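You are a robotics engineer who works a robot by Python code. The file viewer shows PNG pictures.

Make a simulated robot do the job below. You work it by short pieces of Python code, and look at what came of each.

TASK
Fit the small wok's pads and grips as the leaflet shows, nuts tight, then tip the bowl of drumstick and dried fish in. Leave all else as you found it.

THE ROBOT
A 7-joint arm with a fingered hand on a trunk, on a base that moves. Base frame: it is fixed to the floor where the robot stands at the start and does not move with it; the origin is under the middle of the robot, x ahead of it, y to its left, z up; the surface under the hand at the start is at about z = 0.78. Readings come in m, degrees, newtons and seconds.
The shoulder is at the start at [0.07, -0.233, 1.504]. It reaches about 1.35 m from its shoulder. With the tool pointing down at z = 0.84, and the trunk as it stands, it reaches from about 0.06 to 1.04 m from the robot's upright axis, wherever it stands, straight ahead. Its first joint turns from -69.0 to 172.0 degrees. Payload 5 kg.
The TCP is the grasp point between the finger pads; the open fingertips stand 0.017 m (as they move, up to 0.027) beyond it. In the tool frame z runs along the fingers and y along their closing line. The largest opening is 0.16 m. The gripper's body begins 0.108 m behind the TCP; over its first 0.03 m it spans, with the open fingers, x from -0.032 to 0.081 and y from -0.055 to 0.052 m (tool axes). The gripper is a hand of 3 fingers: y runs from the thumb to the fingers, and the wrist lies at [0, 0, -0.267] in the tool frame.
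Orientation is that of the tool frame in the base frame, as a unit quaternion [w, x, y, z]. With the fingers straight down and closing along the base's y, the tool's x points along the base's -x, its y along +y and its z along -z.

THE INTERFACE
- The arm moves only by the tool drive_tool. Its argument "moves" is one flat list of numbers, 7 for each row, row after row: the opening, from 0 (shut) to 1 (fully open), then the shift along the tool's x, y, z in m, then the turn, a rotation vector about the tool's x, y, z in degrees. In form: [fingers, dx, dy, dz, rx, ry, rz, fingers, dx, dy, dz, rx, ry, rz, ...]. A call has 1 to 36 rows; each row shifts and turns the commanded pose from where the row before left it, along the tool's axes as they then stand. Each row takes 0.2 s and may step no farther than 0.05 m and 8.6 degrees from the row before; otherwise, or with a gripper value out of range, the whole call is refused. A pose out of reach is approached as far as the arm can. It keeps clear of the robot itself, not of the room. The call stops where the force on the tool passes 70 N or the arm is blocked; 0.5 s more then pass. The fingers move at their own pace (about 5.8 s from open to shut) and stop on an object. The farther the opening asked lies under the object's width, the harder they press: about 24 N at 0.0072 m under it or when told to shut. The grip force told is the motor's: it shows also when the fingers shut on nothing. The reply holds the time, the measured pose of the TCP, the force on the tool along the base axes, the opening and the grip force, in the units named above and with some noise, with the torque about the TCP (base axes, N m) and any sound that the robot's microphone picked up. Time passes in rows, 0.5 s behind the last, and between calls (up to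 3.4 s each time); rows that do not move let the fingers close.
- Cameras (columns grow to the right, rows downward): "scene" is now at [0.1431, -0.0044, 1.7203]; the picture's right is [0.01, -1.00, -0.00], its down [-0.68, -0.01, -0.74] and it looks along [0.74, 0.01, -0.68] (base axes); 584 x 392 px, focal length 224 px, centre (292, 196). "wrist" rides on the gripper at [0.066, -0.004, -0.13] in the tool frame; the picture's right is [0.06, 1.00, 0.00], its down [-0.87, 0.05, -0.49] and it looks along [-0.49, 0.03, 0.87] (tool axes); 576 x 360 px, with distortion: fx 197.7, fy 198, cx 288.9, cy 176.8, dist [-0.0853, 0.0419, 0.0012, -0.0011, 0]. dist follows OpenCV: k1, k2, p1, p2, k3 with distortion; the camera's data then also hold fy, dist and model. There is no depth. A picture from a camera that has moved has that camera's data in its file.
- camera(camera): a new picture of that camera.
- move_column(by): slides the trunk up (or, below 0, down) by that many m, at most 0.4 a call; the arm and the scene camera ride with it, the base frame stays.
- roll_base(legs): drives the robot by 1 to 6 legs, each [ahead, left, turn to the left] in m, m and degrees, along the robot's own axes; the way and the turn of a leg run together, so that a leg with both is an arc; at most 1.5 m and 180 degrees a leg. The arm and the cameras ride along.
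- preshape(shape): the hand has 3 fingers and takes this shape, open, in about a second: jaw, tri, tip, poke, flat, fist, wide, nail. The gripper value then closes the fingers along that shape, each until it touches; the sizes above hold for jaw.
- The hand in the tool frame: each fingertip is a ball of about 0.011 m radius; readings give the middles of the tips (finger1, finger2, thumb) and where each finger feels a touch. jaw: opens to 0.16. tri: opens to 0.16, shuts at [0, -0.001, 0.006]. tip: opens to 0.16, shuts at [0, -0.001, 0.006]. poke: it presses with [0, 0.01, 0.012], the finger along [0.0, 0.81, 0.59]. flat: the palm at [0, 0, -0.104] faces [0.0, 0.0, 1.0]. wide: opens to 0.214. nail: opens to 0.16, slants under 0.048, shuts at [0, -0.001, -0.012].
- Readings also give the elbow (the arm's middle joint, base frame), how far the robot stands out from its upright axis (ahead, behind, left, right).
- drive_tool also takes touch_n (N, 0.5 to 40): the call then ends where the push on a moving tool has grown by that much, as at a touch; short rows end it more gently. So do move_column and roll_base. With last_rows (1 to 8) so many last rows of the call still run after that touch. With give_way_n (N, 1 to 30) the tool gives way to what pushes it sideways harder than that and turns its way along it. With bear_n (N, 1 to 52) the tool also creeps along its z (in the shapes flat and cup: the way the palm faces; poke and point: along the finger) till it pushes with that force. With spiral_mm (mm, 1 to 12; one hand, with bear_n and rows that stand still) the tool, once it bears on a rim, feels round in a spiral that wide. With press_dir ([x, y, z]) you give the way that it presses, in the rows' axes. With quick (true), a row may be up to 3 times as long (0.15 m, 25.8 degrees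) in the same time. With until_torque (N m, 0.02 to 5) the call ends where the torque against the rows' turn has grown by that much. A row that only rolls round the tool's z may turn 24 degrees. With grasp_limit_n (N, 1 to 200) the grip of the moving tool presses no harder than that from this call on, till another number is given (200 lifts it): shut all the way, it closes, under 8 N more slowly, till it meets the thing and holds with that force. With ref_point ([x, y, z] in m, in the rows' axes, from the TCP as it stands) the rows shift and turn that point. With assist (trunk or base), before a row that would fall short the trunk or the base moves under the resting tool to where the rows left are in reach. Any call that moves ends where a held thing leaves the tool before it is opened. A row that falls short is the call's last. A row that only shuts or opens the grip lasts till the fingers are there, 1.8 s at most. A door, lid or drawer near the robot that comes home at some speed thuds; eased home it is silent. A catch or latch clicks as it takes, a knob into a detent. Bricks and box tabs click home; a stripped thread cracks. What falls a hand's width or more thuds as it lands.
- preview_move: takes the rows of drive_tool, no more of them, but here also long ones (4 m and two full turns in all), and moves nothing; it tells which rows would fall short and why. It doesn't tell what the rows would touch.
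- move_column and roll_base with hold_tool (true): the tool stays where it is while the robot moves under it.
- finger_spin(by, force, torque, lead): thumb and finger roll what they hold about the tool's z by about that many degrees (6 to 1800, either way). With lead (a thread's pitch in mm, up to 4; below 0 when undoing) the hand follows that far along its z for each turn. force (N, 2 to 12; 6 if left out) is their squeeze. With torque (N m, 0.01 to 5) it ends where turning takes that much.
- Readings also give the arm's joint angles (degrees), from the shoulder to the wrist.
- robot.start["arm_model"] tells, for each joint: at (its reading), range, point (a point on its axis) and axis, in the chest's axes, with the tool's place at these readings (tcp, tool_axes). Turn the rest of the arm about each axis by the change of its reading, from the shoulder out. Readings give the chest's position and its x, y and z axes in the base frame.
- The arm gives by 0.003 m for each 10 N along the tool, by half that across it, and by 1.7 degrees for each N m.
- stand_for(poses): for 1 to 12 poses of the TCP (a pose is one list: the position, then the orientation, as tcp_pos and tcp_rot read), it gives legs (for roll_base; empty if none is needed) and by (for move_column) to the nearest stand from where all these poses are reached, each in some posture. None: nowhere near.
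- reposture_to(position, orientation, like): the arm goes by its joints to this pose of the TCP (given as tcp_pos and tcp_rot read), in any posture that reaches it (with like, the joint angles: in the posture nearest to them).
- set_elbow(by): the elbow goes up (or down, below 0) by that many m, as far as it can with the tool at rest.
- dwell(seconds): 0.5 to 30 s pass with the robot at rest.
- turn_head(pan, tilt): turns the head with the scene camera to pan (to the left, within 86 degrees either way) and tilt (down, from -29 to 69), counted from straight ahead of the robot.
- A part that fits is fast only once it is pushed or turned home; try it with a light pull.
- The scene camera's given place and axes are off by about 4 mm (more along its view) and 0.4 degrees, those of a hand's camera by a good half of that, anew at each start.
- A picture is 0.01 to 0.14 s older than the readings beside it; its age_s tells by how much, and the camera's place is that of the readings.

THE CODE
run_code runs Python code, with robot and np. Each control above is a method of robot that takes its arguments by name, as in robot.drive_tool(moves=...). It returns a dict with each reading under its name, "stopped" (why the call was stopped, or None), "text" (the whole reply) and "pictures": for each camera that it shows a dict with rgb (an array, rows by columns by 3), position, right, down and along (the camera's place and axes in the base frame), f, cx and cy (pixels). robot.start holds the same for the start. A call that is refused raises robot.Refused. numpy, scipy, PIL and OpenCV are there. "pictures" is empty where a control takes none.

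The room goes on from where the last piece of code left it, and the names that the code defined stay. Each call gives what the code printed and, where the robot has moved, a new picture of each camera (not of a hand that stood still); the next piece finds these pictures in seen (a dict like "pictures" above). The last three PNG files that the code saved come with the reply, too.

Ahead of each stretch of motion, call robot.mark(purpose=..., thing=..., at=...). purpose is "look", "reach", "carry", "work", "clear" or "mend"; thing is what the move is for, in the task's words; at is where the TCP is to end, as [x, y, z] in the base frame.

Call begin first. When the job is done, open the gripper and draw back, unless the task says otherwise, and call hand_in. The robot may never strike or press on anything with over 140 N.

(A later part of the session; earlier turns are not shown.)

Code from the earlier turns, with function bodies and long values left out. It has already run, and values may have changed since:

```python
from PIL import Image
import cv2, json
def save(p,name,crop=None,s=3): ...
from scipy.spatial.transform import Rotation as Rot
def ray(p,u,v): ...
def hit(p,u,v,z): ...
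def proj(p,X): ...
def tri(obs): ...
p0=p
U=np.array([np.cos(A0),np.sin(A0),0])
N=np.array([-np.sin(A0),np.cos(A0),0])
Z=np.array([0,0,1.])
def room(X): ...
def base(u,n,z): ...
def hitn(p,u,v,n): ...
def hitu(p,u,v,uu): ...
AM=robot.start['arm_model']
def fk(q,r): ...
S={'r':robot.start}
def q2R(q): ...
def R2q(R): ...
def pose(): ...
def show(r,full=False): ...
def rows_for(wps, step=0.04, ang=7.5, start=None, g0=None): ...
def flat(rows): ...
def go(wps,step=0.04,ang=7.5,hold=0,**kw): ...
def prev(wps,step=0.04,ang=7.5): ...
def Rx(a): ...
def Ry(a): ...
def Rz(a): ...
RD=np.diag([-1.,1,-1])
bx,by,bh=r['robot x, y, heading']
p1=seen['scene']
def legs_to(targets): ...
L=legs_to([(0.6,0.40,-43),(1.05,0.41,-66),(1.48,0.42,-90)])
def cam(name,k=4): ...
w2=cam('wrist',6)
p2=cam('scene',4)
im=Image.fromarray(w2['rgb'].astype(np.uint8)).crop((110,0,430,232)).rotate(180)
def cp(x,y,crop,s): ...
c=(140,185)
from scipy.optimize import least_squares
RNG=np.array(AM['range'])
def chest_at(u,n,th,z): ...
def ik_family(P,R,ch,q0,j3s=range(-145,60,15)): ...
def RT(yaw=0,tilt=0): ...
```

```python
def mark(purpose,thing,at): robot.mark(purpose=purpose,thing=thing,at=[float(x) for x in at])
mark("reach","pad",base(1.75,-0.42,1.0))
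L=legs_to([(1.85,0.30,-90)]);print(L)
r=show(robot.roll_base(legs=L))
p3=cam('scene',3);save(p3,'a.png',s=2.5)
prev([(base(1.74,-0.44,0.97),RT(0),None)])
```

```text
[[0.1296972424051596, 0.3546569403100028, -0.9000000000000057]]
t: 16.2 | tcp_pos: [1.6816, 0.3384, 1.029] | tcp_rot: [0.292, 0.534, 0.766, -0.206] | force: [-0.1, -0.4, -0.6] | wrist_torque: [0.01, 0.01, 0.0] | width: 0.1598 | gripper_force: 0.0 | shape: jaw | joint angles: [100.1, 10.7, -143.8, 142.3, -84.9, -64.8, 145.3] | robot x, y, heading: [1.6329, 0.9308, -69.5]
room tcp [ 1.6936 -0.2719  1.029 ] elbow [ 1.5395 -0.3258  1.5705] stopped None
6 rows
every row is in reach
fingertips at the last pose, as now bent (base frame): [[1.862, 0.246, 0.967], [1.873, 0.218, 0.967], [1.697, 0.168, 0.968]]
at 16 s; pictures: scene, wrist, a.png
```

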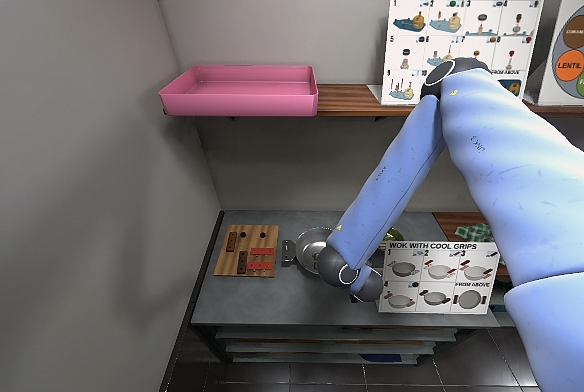

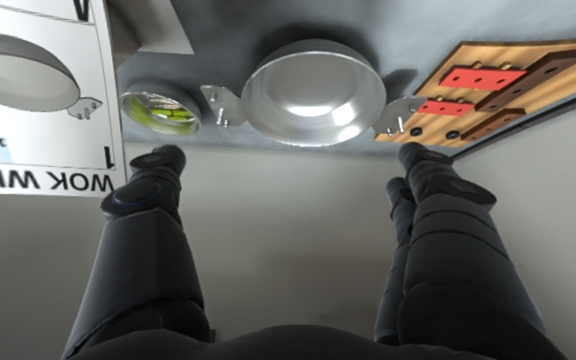

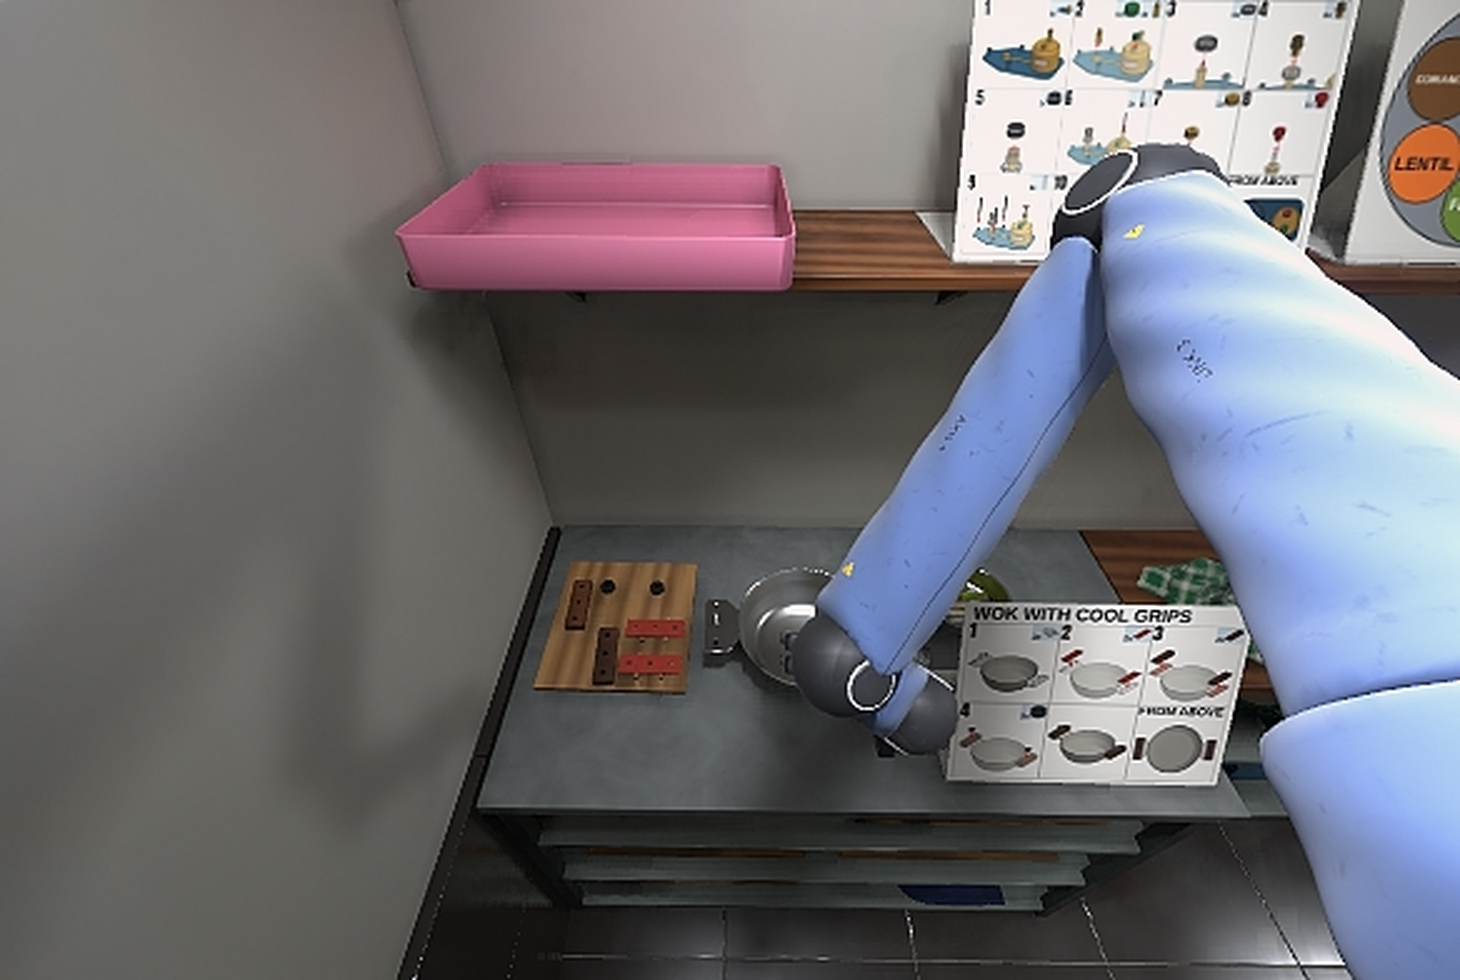

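```python
w3=cam('wrist',4)
mark("reach","pad",base(1.90,-0.45,0.92))
go([(base(1.80,-0.39,0.98),RT(0,15),0.6),(base(1.90,-0.45,0.92),RT(0),0.6)])
w4=cam('wrist',4);p4=cam('scene',3)
save(w3,'a.png',crop=(100,10,576,190),s=3.3)
save(w4,'b.png',s=2.7)
```

```text
t: 19.2 | tcp_pos: [1.9378, 0.2462, 0.9229] | tcp_rot: [0.002, 0.57, 0.822, 0.0] | force: [0.1, -0.2, 0.2] | wrist_torque: [-0.01, -0.02, 0.03] | width: 0.0952 | gripper_force: 0.1 | shape: jaw | joint angles: [89.9, 11.5, -117.4, 90.0, -62.5, -0.5, 78.4] | joints allow a turn about the tool's z of: [100.0, -260.0] | robot x, y, heading: [1.6294, 0.9255, -69.8]
room tcp [ 1.9013 -0.448   0.9229] elbow [ 1.5393 -0.3304  1.483 ] stopped None
at 19 s; pictures: scene, wrist, a.png, b.png
```

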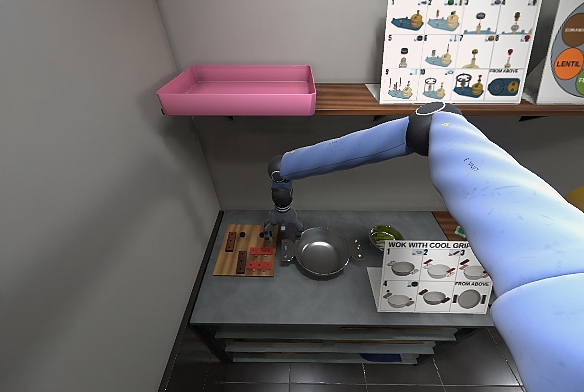

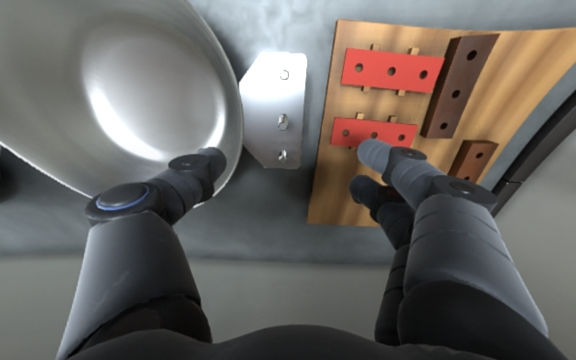

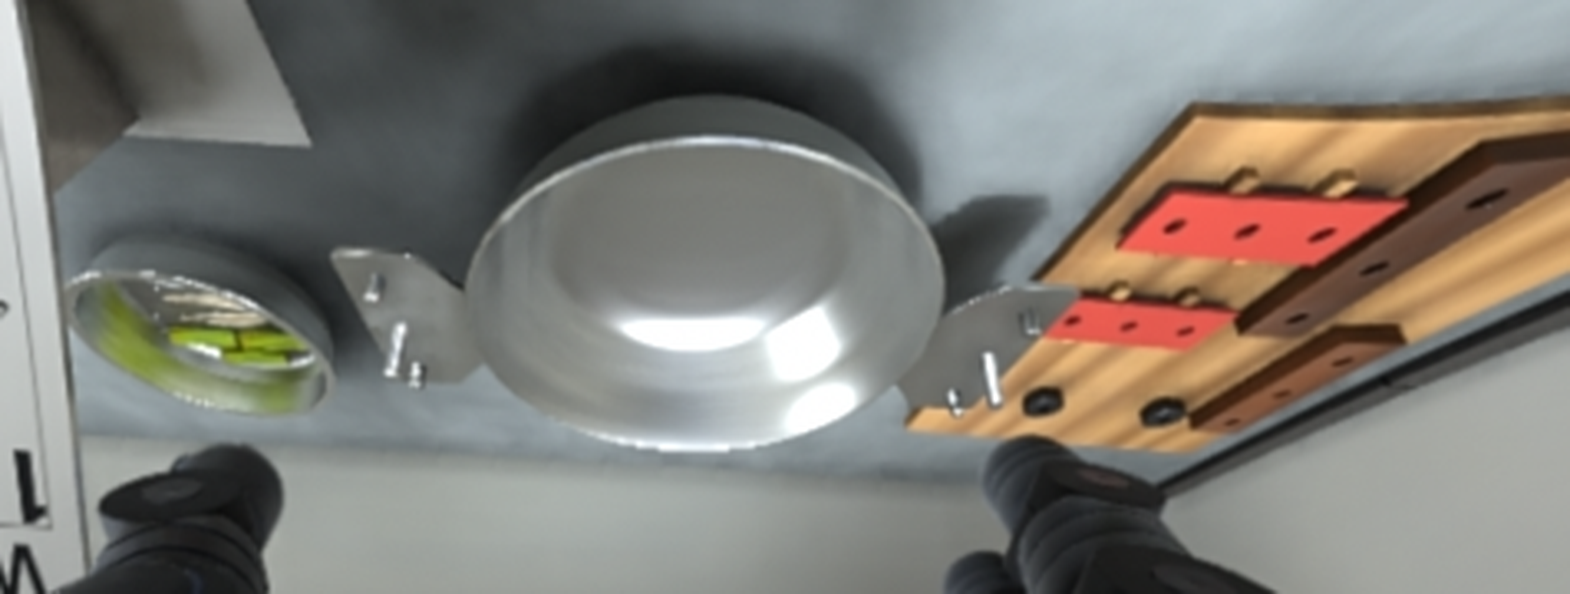

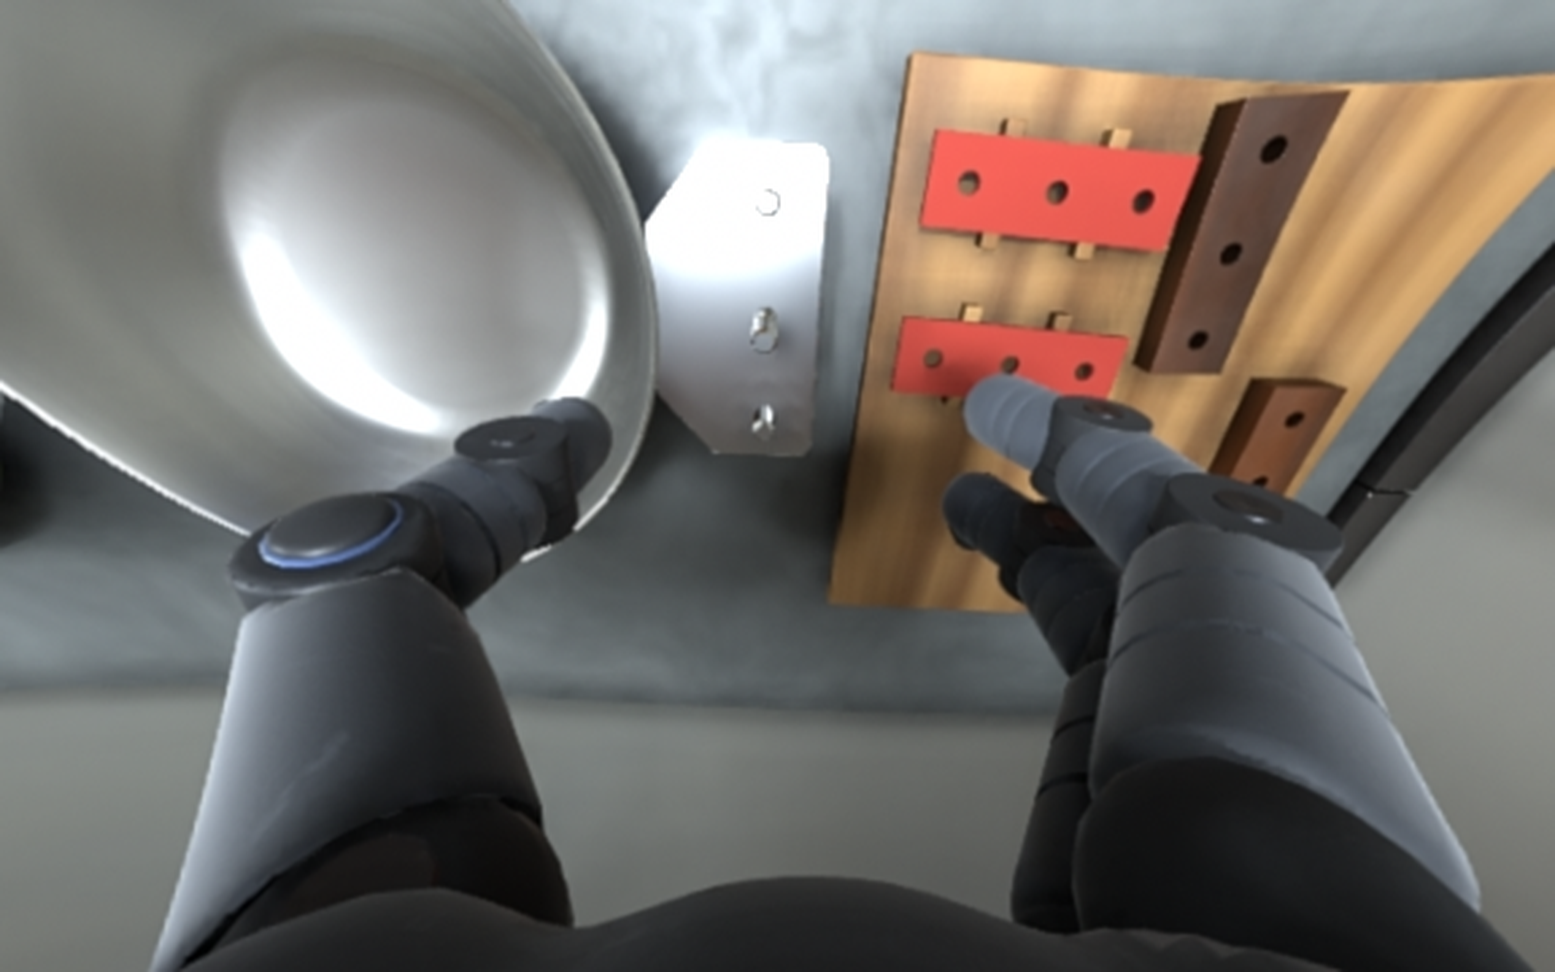

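```python
a=lambda x,y:(w3,*cp(x,y,(100,10),3.3))
b=lambda x,y:(w4,*cp(x,y,(0,0),2.7))
F=dict(pB1=[a(1175,227),b(968,183)],pB2=[a(1246,231),b(1057,192)],pB3=[a(1323,235),b(1143,201)],
pA1=[a(1072,321),b(932,358)],pA2=[a(1128,326),b(1009,365)],pA3=[a(1185,331),b(1084,371)],
gB1=[a(1487,199),b(1273,149)],gB2=[a(1375,269),b(1231,254)],gB3=[a(1297,319),b(1198,340)],gA1=[a(1343,361),b(1294,419)],gA2=[a(1282,394),b(1260,482)],
studtop=[a(995,402),b(764,340)],studbase=[a(989,358),b(765,318)],pin1top=[a(1033,328),b(767,202)],pin2top=[a(957,408),b(763,427)],boardNR=[a(1194,114),b(913,54)],boardFR=[a(906,428),b(831,603)],pBc1=[a(1170,190),b(935,130)],pBc2=[a(1409,204),b(1201,157)],pBc3=[a(1119,248),b(921,226)],pBc4=[a(1316,266),b(1166,250)])
for n,o in F.items():
    X,e=tri(o);print(n,room(X),e)
for i in range(4):
    x=robot.camera(camera='wrist');print(x['text'][:150].replace('\n',' '),x['pictures']['wrist']['position'],x['pictures']['wrist']['along'])
save(w4,'a.png',crop=(235,40,325,180),s=8)
save(w3,'b.png',crop=(365,85,440,145),s=14)
save(w3,'c.png',crop=(190,75,265,135),s=14)
```

```text
pB1 [ 1.9743 -0.376   0.8076] [0.0006, 0.0006]
pB2 [ 2.0125 -0.3763  0.8068] [0.0001, 0.0001]
pB3 [ 2.0503 -0.3763  0.8076] [0.0005, 0.0005]
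pA1 [ 1.9733 -0.4508  0.8072] [0.0003, 0.0003]
pA2 [ 2.0116 -0.4516  0.8066] [0.0001, 0.0001]
pA3 [ 2.0495 -0.4515  0.807 ] [0.0, 0.0]
gB1 [ 2.0928 -0.3553  0.8103] [0.0005, 0.0005]
gB2 [ 2.0955 -0.3935  0.8106] [0.0004, 0.0004]
gB3 [ 2.0977 -0.4311  0.8108] [0.0003, 0.0003]
gA1 [ 2.1671 -0.467   0.8101] [0.0002, 0.0002]
gA2 [ 2.1679 -0.5041  0.8107] [0.0001, 0.0001]
studtop [ 1.8947 -0.4259  0.8881] [0.0003, 0.0003]
studbase [ 1.8946 -0.4251  0.8608] [0.0007, 0.0007]
pin1top [ 1.8937 -0.3871  0.8699] [0.0009, 0.0009]
pin2top [ 1.8958 -0.4637  0.8692] [0.0005, 0.0005]
boardNR [ 1.9471 -0.3318  0.7905] [0.0003, 0.0003]
boardFR [ 1.9456 -0.6229  0.7893] [0.0001, 0.0001]
pBc1 [ 1.9575 -0.3585  0.8039] [0.0, 0.0]
pBc2 [ 2.0677 -0.3591  0.8076] [0.0006, 0.0006]
pBc3 [ 1.9585 -0.3937  0.8057] [0.001, 0.001]
pBc4 [ 2.0672 -0.3942  0.8089] [0.0004, 0.0004]
taken [1.9102 0.3065 1.0521] [ 0.204  -0.4502 -0.8693]
taken [1.9102 0.3065 1.0521] [ 0.204  -0.4502 -0.8693]
taken [1.9102 0.3065 1.0521] [ 0.204  -0.4502 -0.8693]
taken [1.9102 0.3065 1.0521] [ 0.204  -0.4502 -0.8693]
at 19 s; pictures: a.png, b.png, c.png
```

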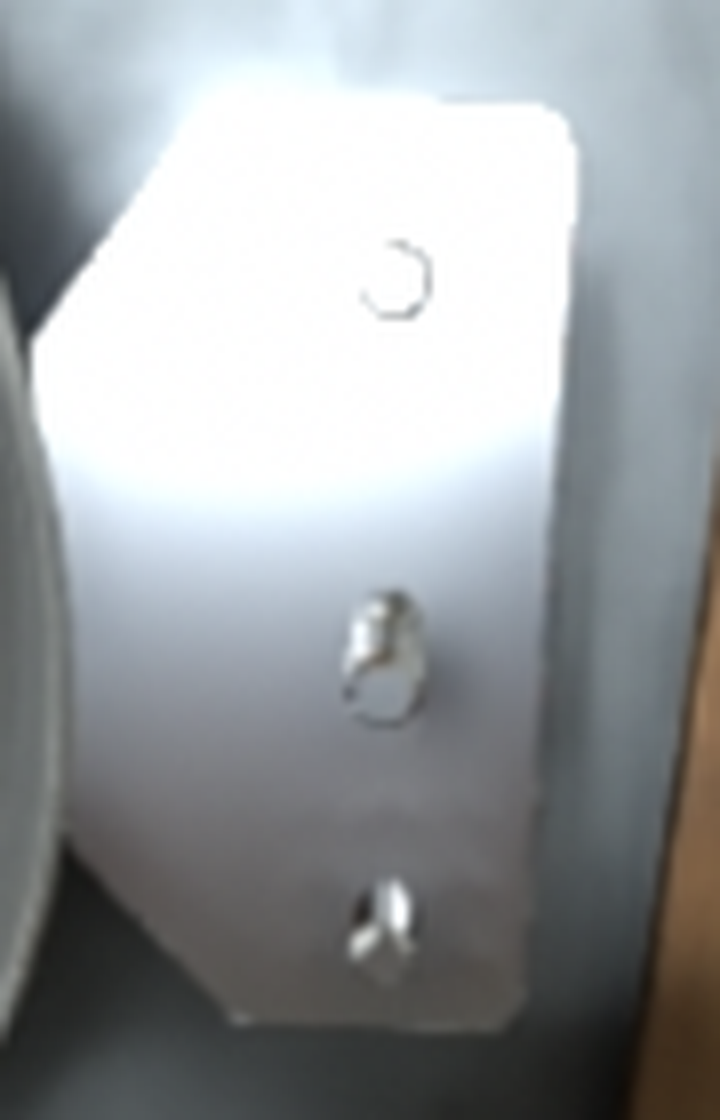

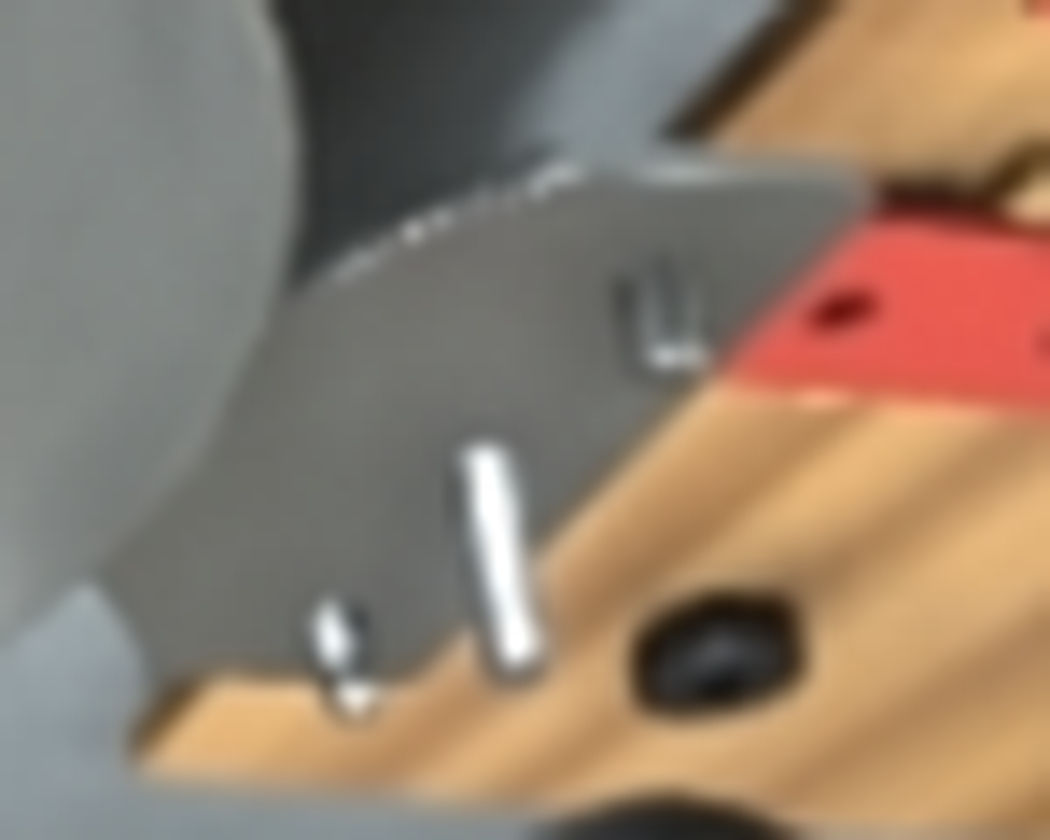

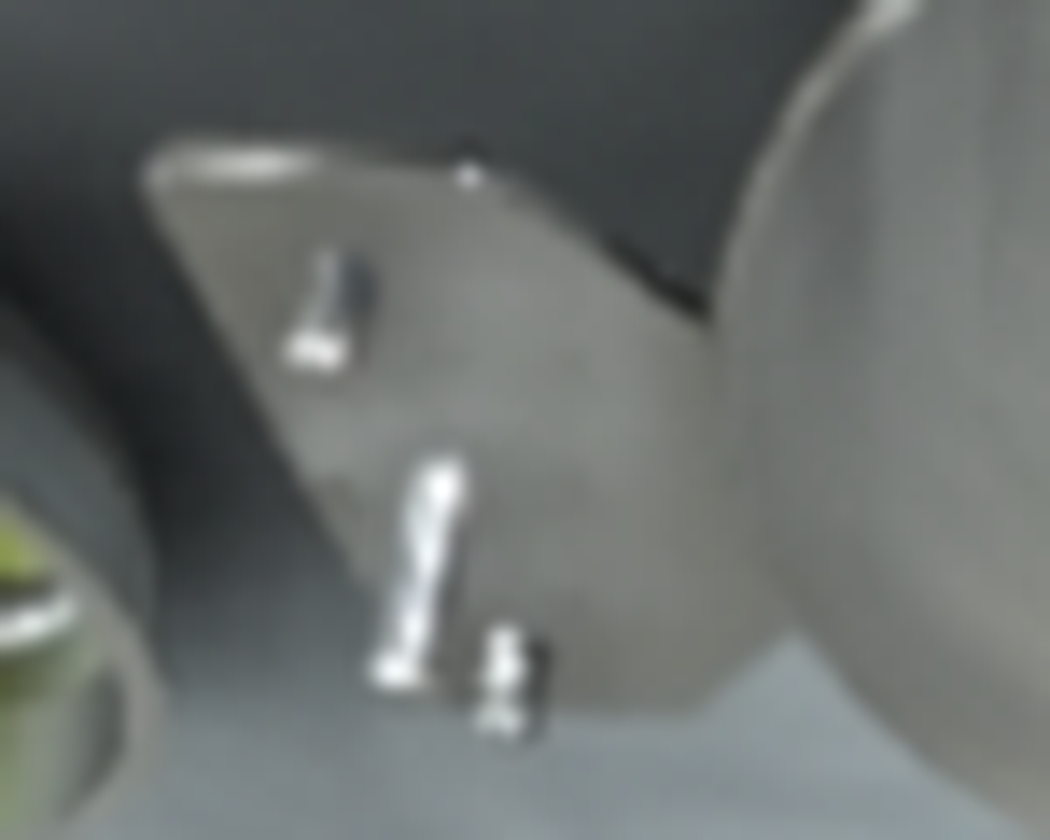

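```python
mark("reach","pad",base(2.0115,-0.4515,0.813))
r=show(robot.preshape(shape='tip'),True);S['g']=1.0
prev([(base(2.0115,-0.4515,0.875),RT(90),0.36)])
```

```text
t: 20.1
tcp_pos: [1.9377, 0.2463, 0.9228]
tcp_rot: [0.002, 0.57, 0.822, 0.0]
force: [-0.2, 0.0, 0.5]
wrist_torque: [0.02, 0.01, 0.03]
width: 0.1537
gripper_force: 0.2
shape: tip
fingertips: [[0.0153, 0.0891, 0.0076], [-0.0143, 0.0895, 0.0065], [-0.0008, -0.0904, 0.0046]]
joint angles: [89.9, 11.5, -117.4, 90.0, -62.5, -0.5, 78.4]
elbow: [1.5575, 0.2296, 1.483]
trunk travel left (down, up): [-0.894, 0.046]
robot x, y, heading: [1.6293, 0.9255, -69.8]
stands out: [0.805, 0.28, 0.28, 0.405]
chest position: [1.6315, 0.9183, 1.5012]
chest axes: [[0.3496, -0.9369, -0.0053], [0.9369, 0.3496, 0.002], [-0.0001, -0.0056, 1.0]]
head pan, tilt: [0.8, 42.2]
12 rows
every row is in reach
fingertips at the last pose, as now bent (base frame): [[1.995, 0.363, 0.869], [2.023, 0.373, 0.869], [2.073, 0.198, 0.87]]
at 20 s; pictures: scene, wrist
```

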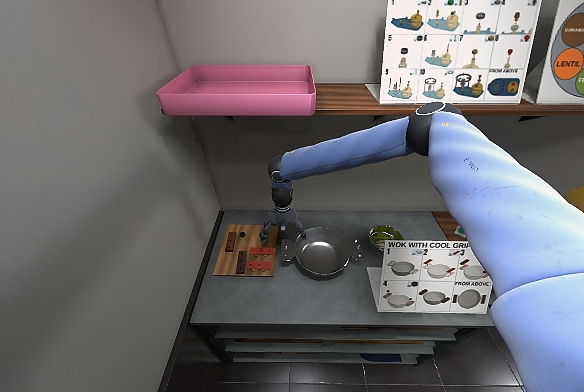

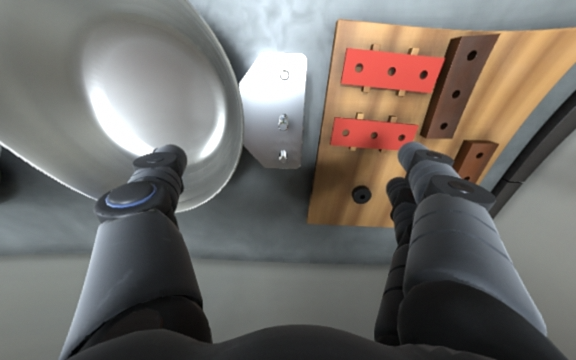

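```python
w5=cam('wrist',4)
r=go([(base(1.99,-0.451,0.92),RT(68),0.36),(base(2.0115,-0.4515,0.87),RT(90),0.36)])
print(r['fingertips'])
w6=cam('wrist',4);save(w6,'a.png',s=2.7)
```

```text
t: 23.5 | tcp_pos: [2.0416, 0.2828, 0.8699] | tcp_rot: [0.0, -0.179, 0.984, -0.001] | force: [-0.2, -0.6, 0.5] | wrist_torque: [0.0, -0.02, 0.03] | width: 0.057 | gripper_force: 0.1 | shape: tip | joint angles: [90.6, -3.8, -128.4, 78.9, -52.4, 7.0, -5.1] | joints allow a turn about the tool's z of: [190.0, -180.0] | robot x, y, heading: [1.6293, 0.9255, -69.8]
room tcp [ 2.0113 -0.4501  0.8699] elbow [ 1.6869 -0.329   1.4865] stopped None
[[0.0153, 0.0389, 0.006], [-0.0151, 0.0393, 0.0062], [-0.0002, -0.0408, 0.0052]]
at 23 s; pictures: scene, wrist, a.png
```

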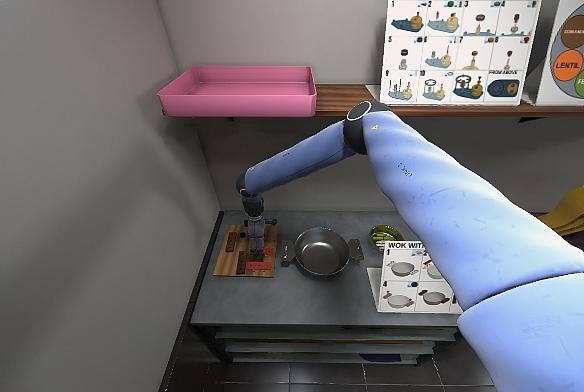

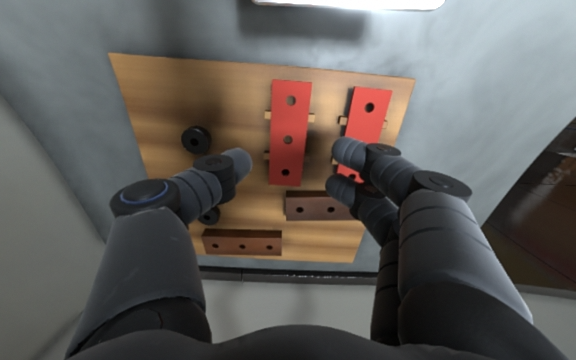

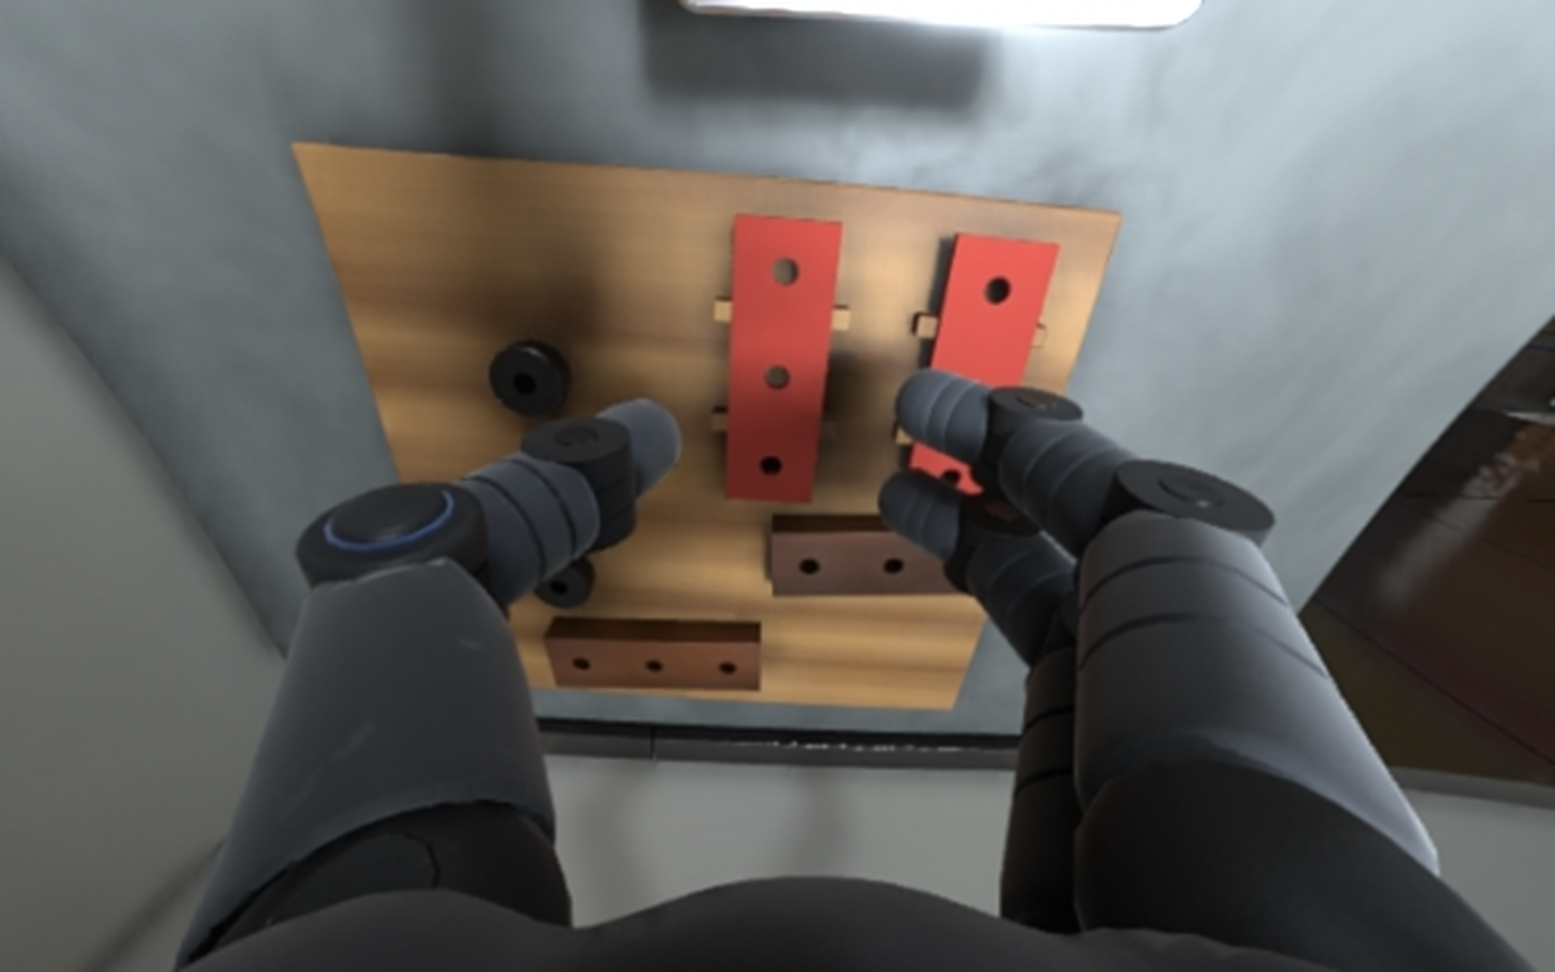

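```python
from PIL import ImageDraw
def rect(p,u0,u1,n0,n1,z,res=0.0002,grid=0.01,name=None,pts=()):
    us=np.arange(u0,u1,res);ns=np.arange(n1,n0,-res)
    UU,NN=np.meshgrid(us,ns)
    X=UU.reshape(-1,1)*U+NN.reshape(-1,1)*N+z*Z
    uv=projf(p,X).reshape(*UU.shape,2).astype(np.float32)
    im=cv2.remap(np.asarray(p['rgb'],np.float32),uv[...,0],uv[...,1],cv2.INTER_CUBIC)
    if name:
        I=Image.fromarray(np.clip(im,0,255).astype(np.uint8));d=ImageDraw.Draw(I)
        if grid:
          for u in np.arange(np.ceil(u0/grid)*grid,u1,grid):
            d.text(((u-u0)/res,0),'%.3f'%u,fill=(0,255,255))
            for n in np.arange(np.ceil(n0/grid)*grid,n1,grid):
                x,y=(u-u0)/res,(n1-n)/res;d.line([x-3,y,x+3,y],fill=(0,255,255));d.line([x,y-3,x,y+3],fill=(0,255,255))
          for n in np.arange(np.ceil(n0/grid)*grid,n1,grid): d.text((0,(n1-n)/res),'%.3f'%n,fill=(0,255,255))
        for (u,n,r) in pts:
            x,y=(u-u0)/res,(n1-n)/res;d.ellipse([x-r/res,y-r/res,x+r/res,y+r/res],outline=(0,255,0))
        I.save(name)
    return im
def projf(p,X):
    X=np.atleast_2d(X)-np.array(p['position'])
    z=X@p['along'];x=X@p['right']/z;y=X@p['down']/z
    if p.get('dist') is not None:
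        k1,k2,t1,t2,k3=p['dist'];r2=x*x+y*y;f=1+k1*r2+k2*r2*r2
        x,y=x*f+2*t1*x*y+t2*(r2+2*x*x),y*f+t1*(r2+2*y*y)+2*t2*x*y
    return np.stack([p['f']*x+p['cx'],p.get('fy',p['f'])*y+p['cy']],1)
from scipy.ndimage import map_coordinates
from scipy.optimize import minimize
def circ(p,u,n,z,r,ch=None,dr=0.0008,sign=1,fixr=False,a0=0,a1=360):
    im=np.asarray(p['rgb'],float);g=im.mean(2) if ch is None else im@np.array(ch)
    th=np.radians(np.linspace(a0,a1,48,endpoint=False));D=np.cos(th)[:,None]*U+np.sin(th)[:,None]*N
    def f(x):
        c=base(u+x[0]*1e-3,n+x[1]*1e-3,z);rr=r+(0 if fixr else x[2]*1e-3)
        a=projf(p,c+(rr+dr)*D);b=projf(p,c+(rr-dr)*D)
        d=map_coordinates(g,a.T[::-1],order=3,prefilter=False)-map_coordinates(g,b.T[::-1],order=3,prefilter=False)
        d=np.abs(d) if sign==0 else sign*d
        return -np.mean(np.sign(d)*np.sqrt(np.abs(d)))
    s=minimize(f,[0,0,0],method='Nelder-Mead',options=dict(initial_simplex=np.vstack([np.zeros(3),np.eye(3)]),xatol=0.01,fatol=1e-4))
    return np.array([u+s.x[0]*1e-3,n+s.x[1]*1e-3,z]),r+(0 if fixr else s.x[2]*1e-3),-s.fun
RED=[1,-1,0]
for k in ('pA1','pA2','pA3','pB1'):
    X=room(tri(F[k])[0])
    for nm,w in (('w3',w3),('w5',w5),('w6',w6)): print(k,nm,*circ(w,X[0],X[1],0.807,0.0047,RED))
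rect(w6,1.94,2.13,-0.58,-0.34,0.807,name='a.png')
rect(w5,1.94,2.13,-0.58,-0.34,0.807,name='b.png')
save(w3,'c.png',crop=(400,50,540,150),s=10)
```

```text
pA1 w3 [ 1.9751 -0.4508  0.807 ] 0.003917747708002163 2.589204669264067
pA1 w5 [ 1.9733 -0.4509  0.807 ] 0.004088599443651811 5.836515410941602
pA1 w6 [ 1.9727 -0.4523  0.807 ] 0.004311203124664317 6.918202758807598
pA2 w3 [ 2.0116 -0.4509  0.807 ] 0.00442453758416393 2.8211667564503577
pA2 w5 [ 2.0113 -0.4513  0.807 ] 0.003971144336573977 5.448759143866904
pA2 w6 [ 2.0107 -0.4528  0.807 ] 0.004233524989978603 5.849828358586542
pA3 w3 [ 2.0496 -0.4511  0.807 ] 0.004321043959372637 2.8910605249263774
pA3 w5 [ 2.0491 -0.4514  0.807 ] 0.0037757506227500404 5.8170928549919045
pA3 w6 [ 2.0486 -0.4532  0.807 ] 0.0037234037483171653 4.604264617305663
pB1 w3 [ 1.9747 -0.3758  0.807 ] 0.004171347994832875 4.285140223651959
pB1 w5 [ 1.974  -0.3762  0.807 ] 0.004144341588943273 7.0131117743621365
pB1 w6 [ 1.9736 -0.3772  0.807 ] 0.004120769514931421 7.391286602921064
at 23 s; pictures: a.png, b.png, c.png
```

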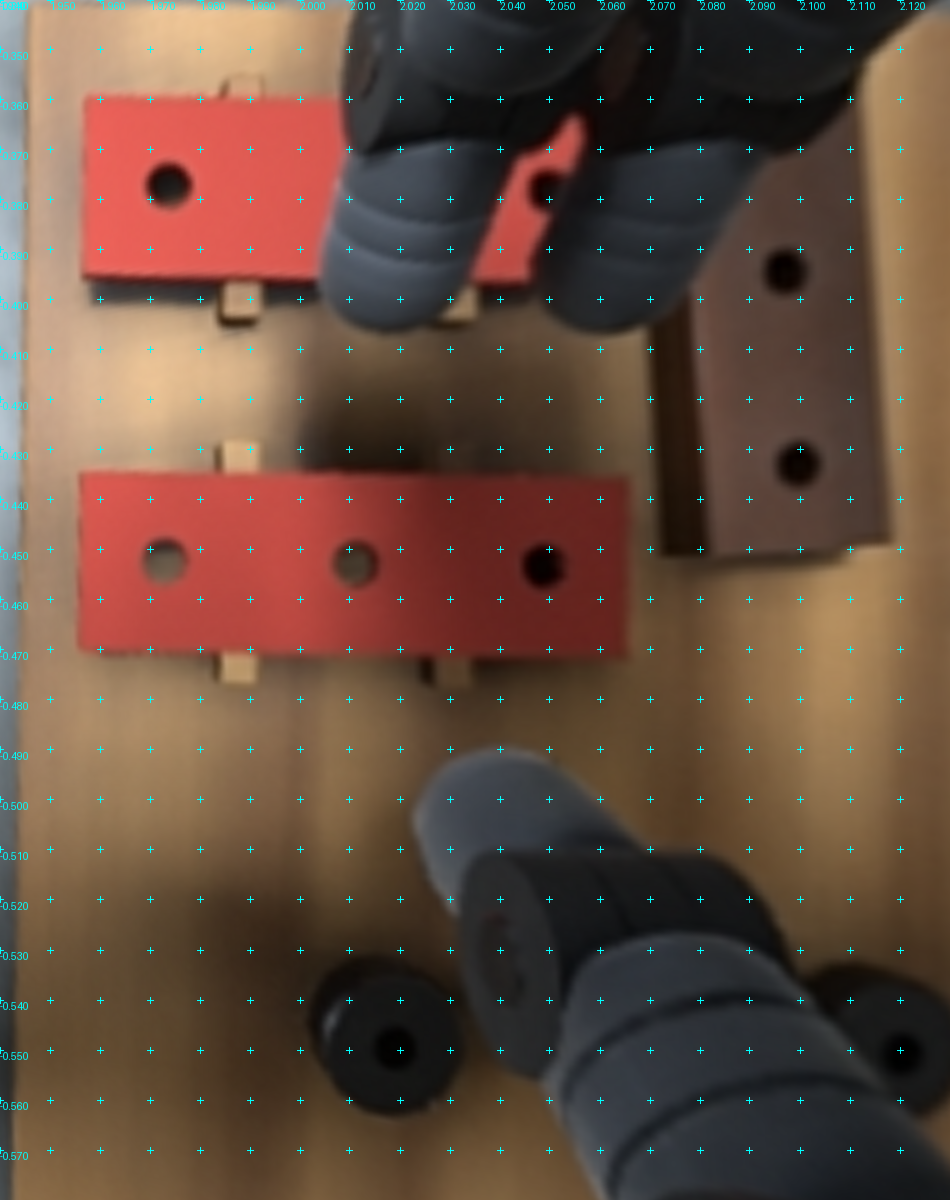

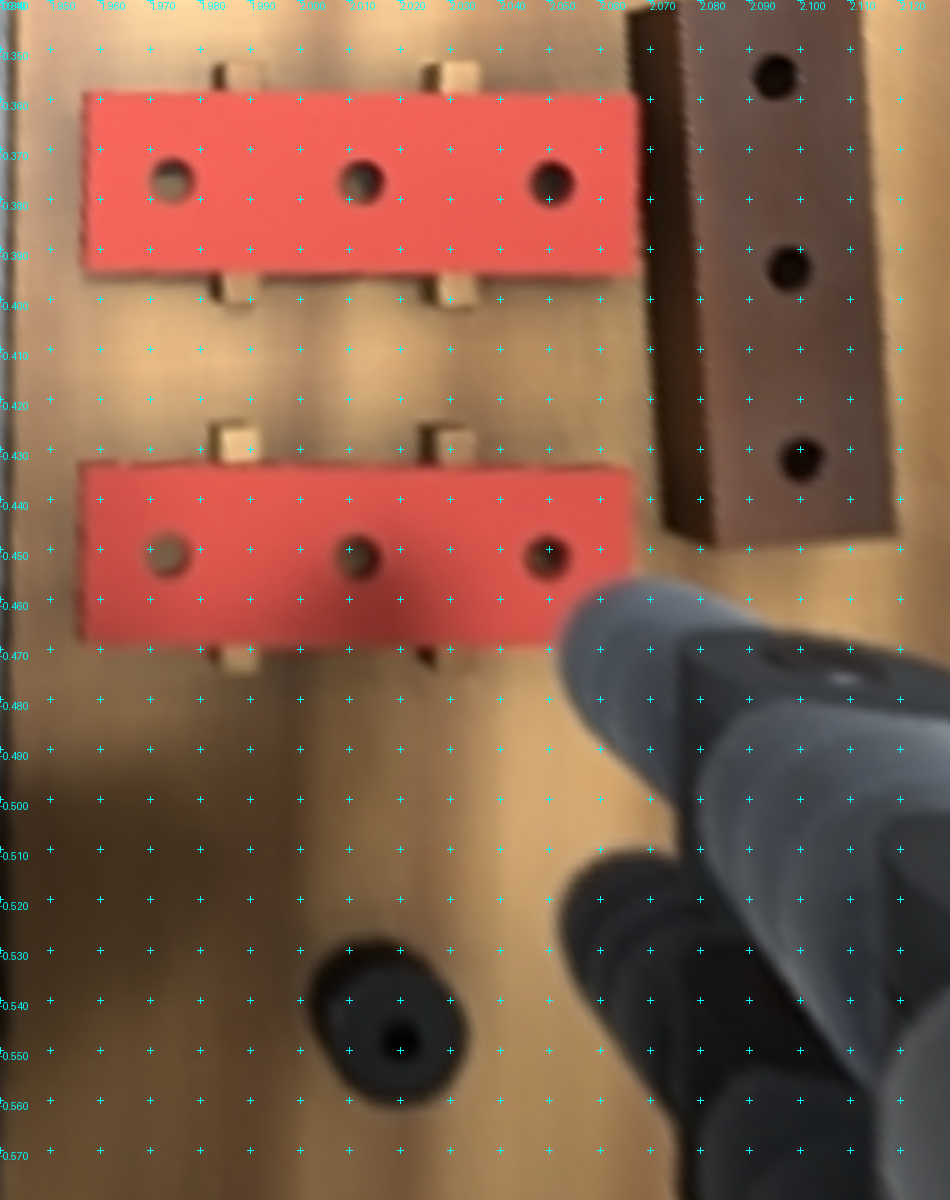

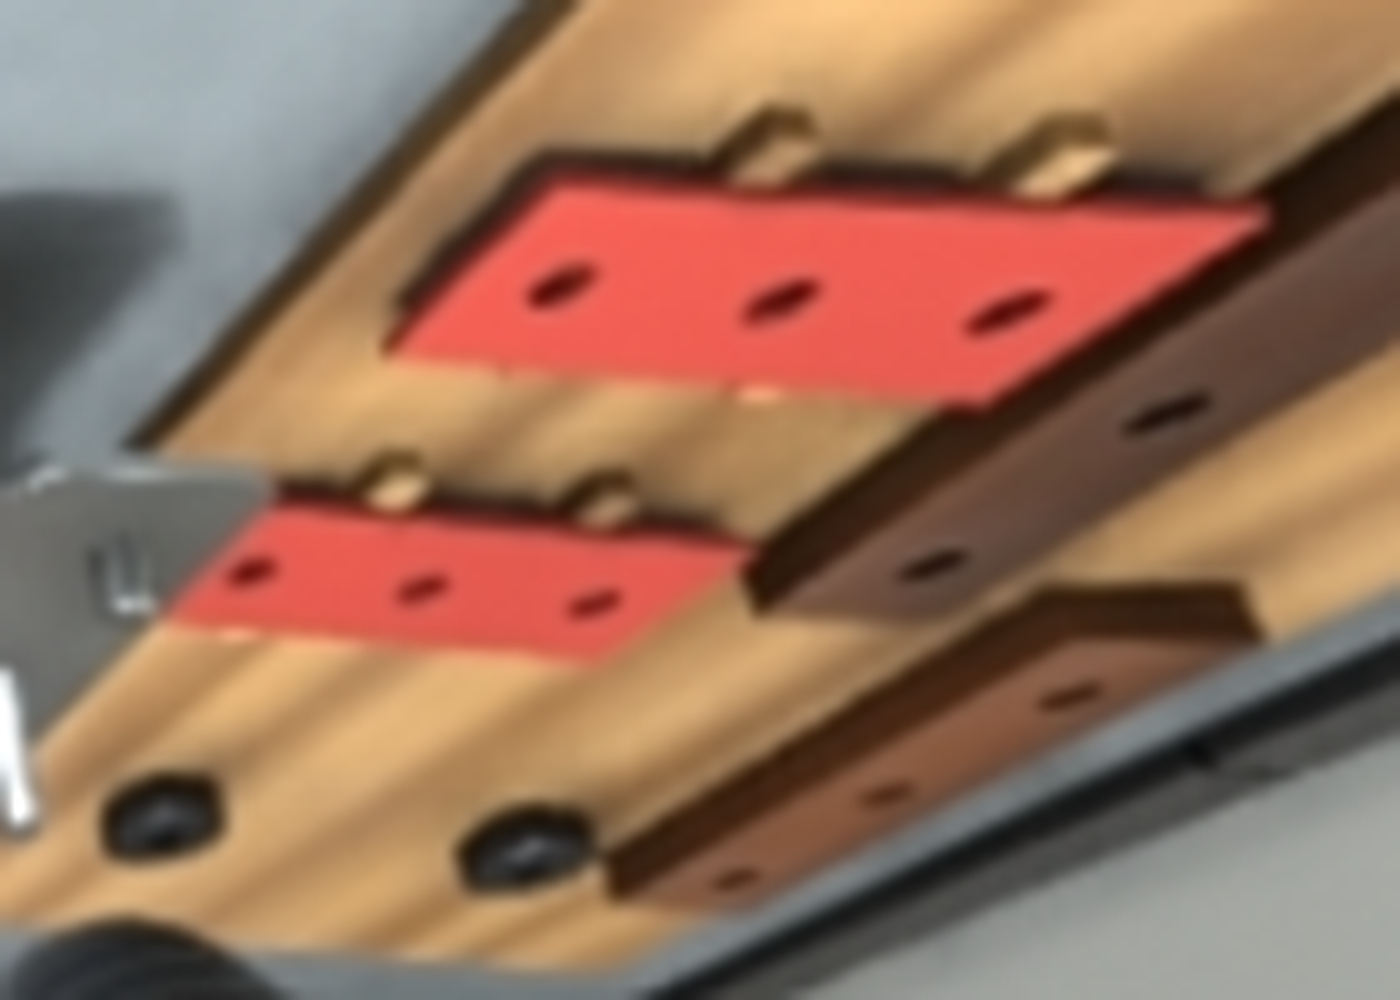

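```python
def overlay(p,curves,name,crop=None,s=3):
    crop=crop or (0,0,p['rgb'].shape[1],p['rgb'].shape[0])
    im=Image.fromarray(np.asarray(p['rgb']).astype(np.uint8)).crop(crop);im=im.resize((int(im.width*s),int(im.height*s)),Image.BICUBIC);d=ImageDraw.Draw(im)
    for C in curves:
        uv=(projf(p,np.array(C))-np.array(crop[:2])+0.5)*s-0.5
        for x,y in uv: d.ellipse([x-1,y-1,x+1,y+1],fill=(0,255,0))
    im.save(name)
def ring(c,r,nrm=Z,k=24):
    nrm=np.array(nrm)/np.linalg.norm(nrm);a=np.cross(nrm,U);a/=np.linalg.norm(a);b=np.cross(nrm,a)
    t=np.linspace(0,2*np.pi,k,endpoint=False);return c+r*(np.cos(t)[:,None]*a+np.sin(t)[:,None]*b)
w0=robot.start['pictures']['wrist']
def camR(p): return np.stack([p['right'],p['down'],p['along']],1)
P,R=pose()
print(RD.T@camR(w0),RD.T@(w0['position']-robot.start['tcp_pos']));print(R.T@camR(w6),R.T@(w6['position']-P))
tips=[P+R@t for t in S['r']['fingertips']]
overlay(w6,[ring(t,0.011,t-w6['position']) for t in tips],'a.png',crop=(180,110,420,240),s=6)
# rim
r3=[cp(x,y,(100,10),3.3) for x,y in [(468,300),(490,235),(560,178),(640,147),(720,138),(800,147),(880,185),(930,240),(944,290),(915,360),(850,412),(780,440),(700,450),(620,440),(540,405),(485,355)]]
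r4=[cp(x,y,(0,0),2.7) for x,y in [(508,0),(570,85),(615,165),(645,245),(657,330),(652,410),(625,480),(545,555),(240,535),(120,468),(0,392)]]
def f(x):
    return [np.hypot(*(room(hit(w,*q,x[2]))[:2]-x[:2]))-x[3] for w,qs in ((w3,r3),(w4,r4)) for q in qs]
s=least_squares(f,[1.73,-0.43,0.86,0.127]);print(s.x,np.round(s.fun*1000,1));WOK=s.x
e3=lambda x,y:(w3,*cp(x,y,(365,85),14));e4=lambda x,y:(w4,*cp(x,y,(235,40),8))
for n,o in dict(farin=[e3(165,682),e4(235,1021)],nearin=[e3(578,172),e4(222,98)],rimfar=[e3(92,582),e4(66,835)],top=[e3(519,662),e4(385,686)],p1=[e3(677,353),e4(394,280)],p2=[e3(357,700),e4(382,955)]).items():
    X,e=tri(o);print(n,room(X),e)
save(p4,'b.png',crop=(240,160,340,280),s=8);save(seen['scene'],'c.png',crop=(210,165,420,290),s=7)
```

```text
[[ 0.062  -0.8691 -0.4908]
 [ 0.9981  0.0537  0.031 ]
 [-0.0006 -0.4917  0.8708]] [ 0.0653 -0.0035 -0.1307]
[[ 0.0598 -0.8708 -0.4879]
 [ 0.9982  0.0526  0.0286]
 [ 0.0008 -0.4887  0.8724]] [ 0.0649 -0.0048 -0.1302]
[ 1.7331 -0.4309  0.8617  0.1232] [-0.7 -0.1 -0.7  0.2  0.7  1.3  0.3  0.1  0.7 -1.1 -2.   0.3  0.8 -2.2 -5.6 -2.3  0.2 -0.7 -0.8 -0.4 -0.5  0.4  1.1  1.7  3.6  2.   3.7]
farin [ 1.8765 -0.4795  0.8614] [0.0004, 0.0004]
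nearin [ 1.8743 -0.3714  0.8607] [0.0005, 0.0005]
rimfar [ 1.8546 -0.4544  0.8621] [0.0001, 0.0001]
top [ 1.8948 -0.4253  0.8893] [0.0004, 0.0004]
p1 [ 1.8938 -0.3871  0.8713] [0.0009, 0.0009]
p2 [ 1.896  -0.4635  0.8723] [0.0005, 0.0005]
at 23 s; pictures: a.png, b.png, c.png
```

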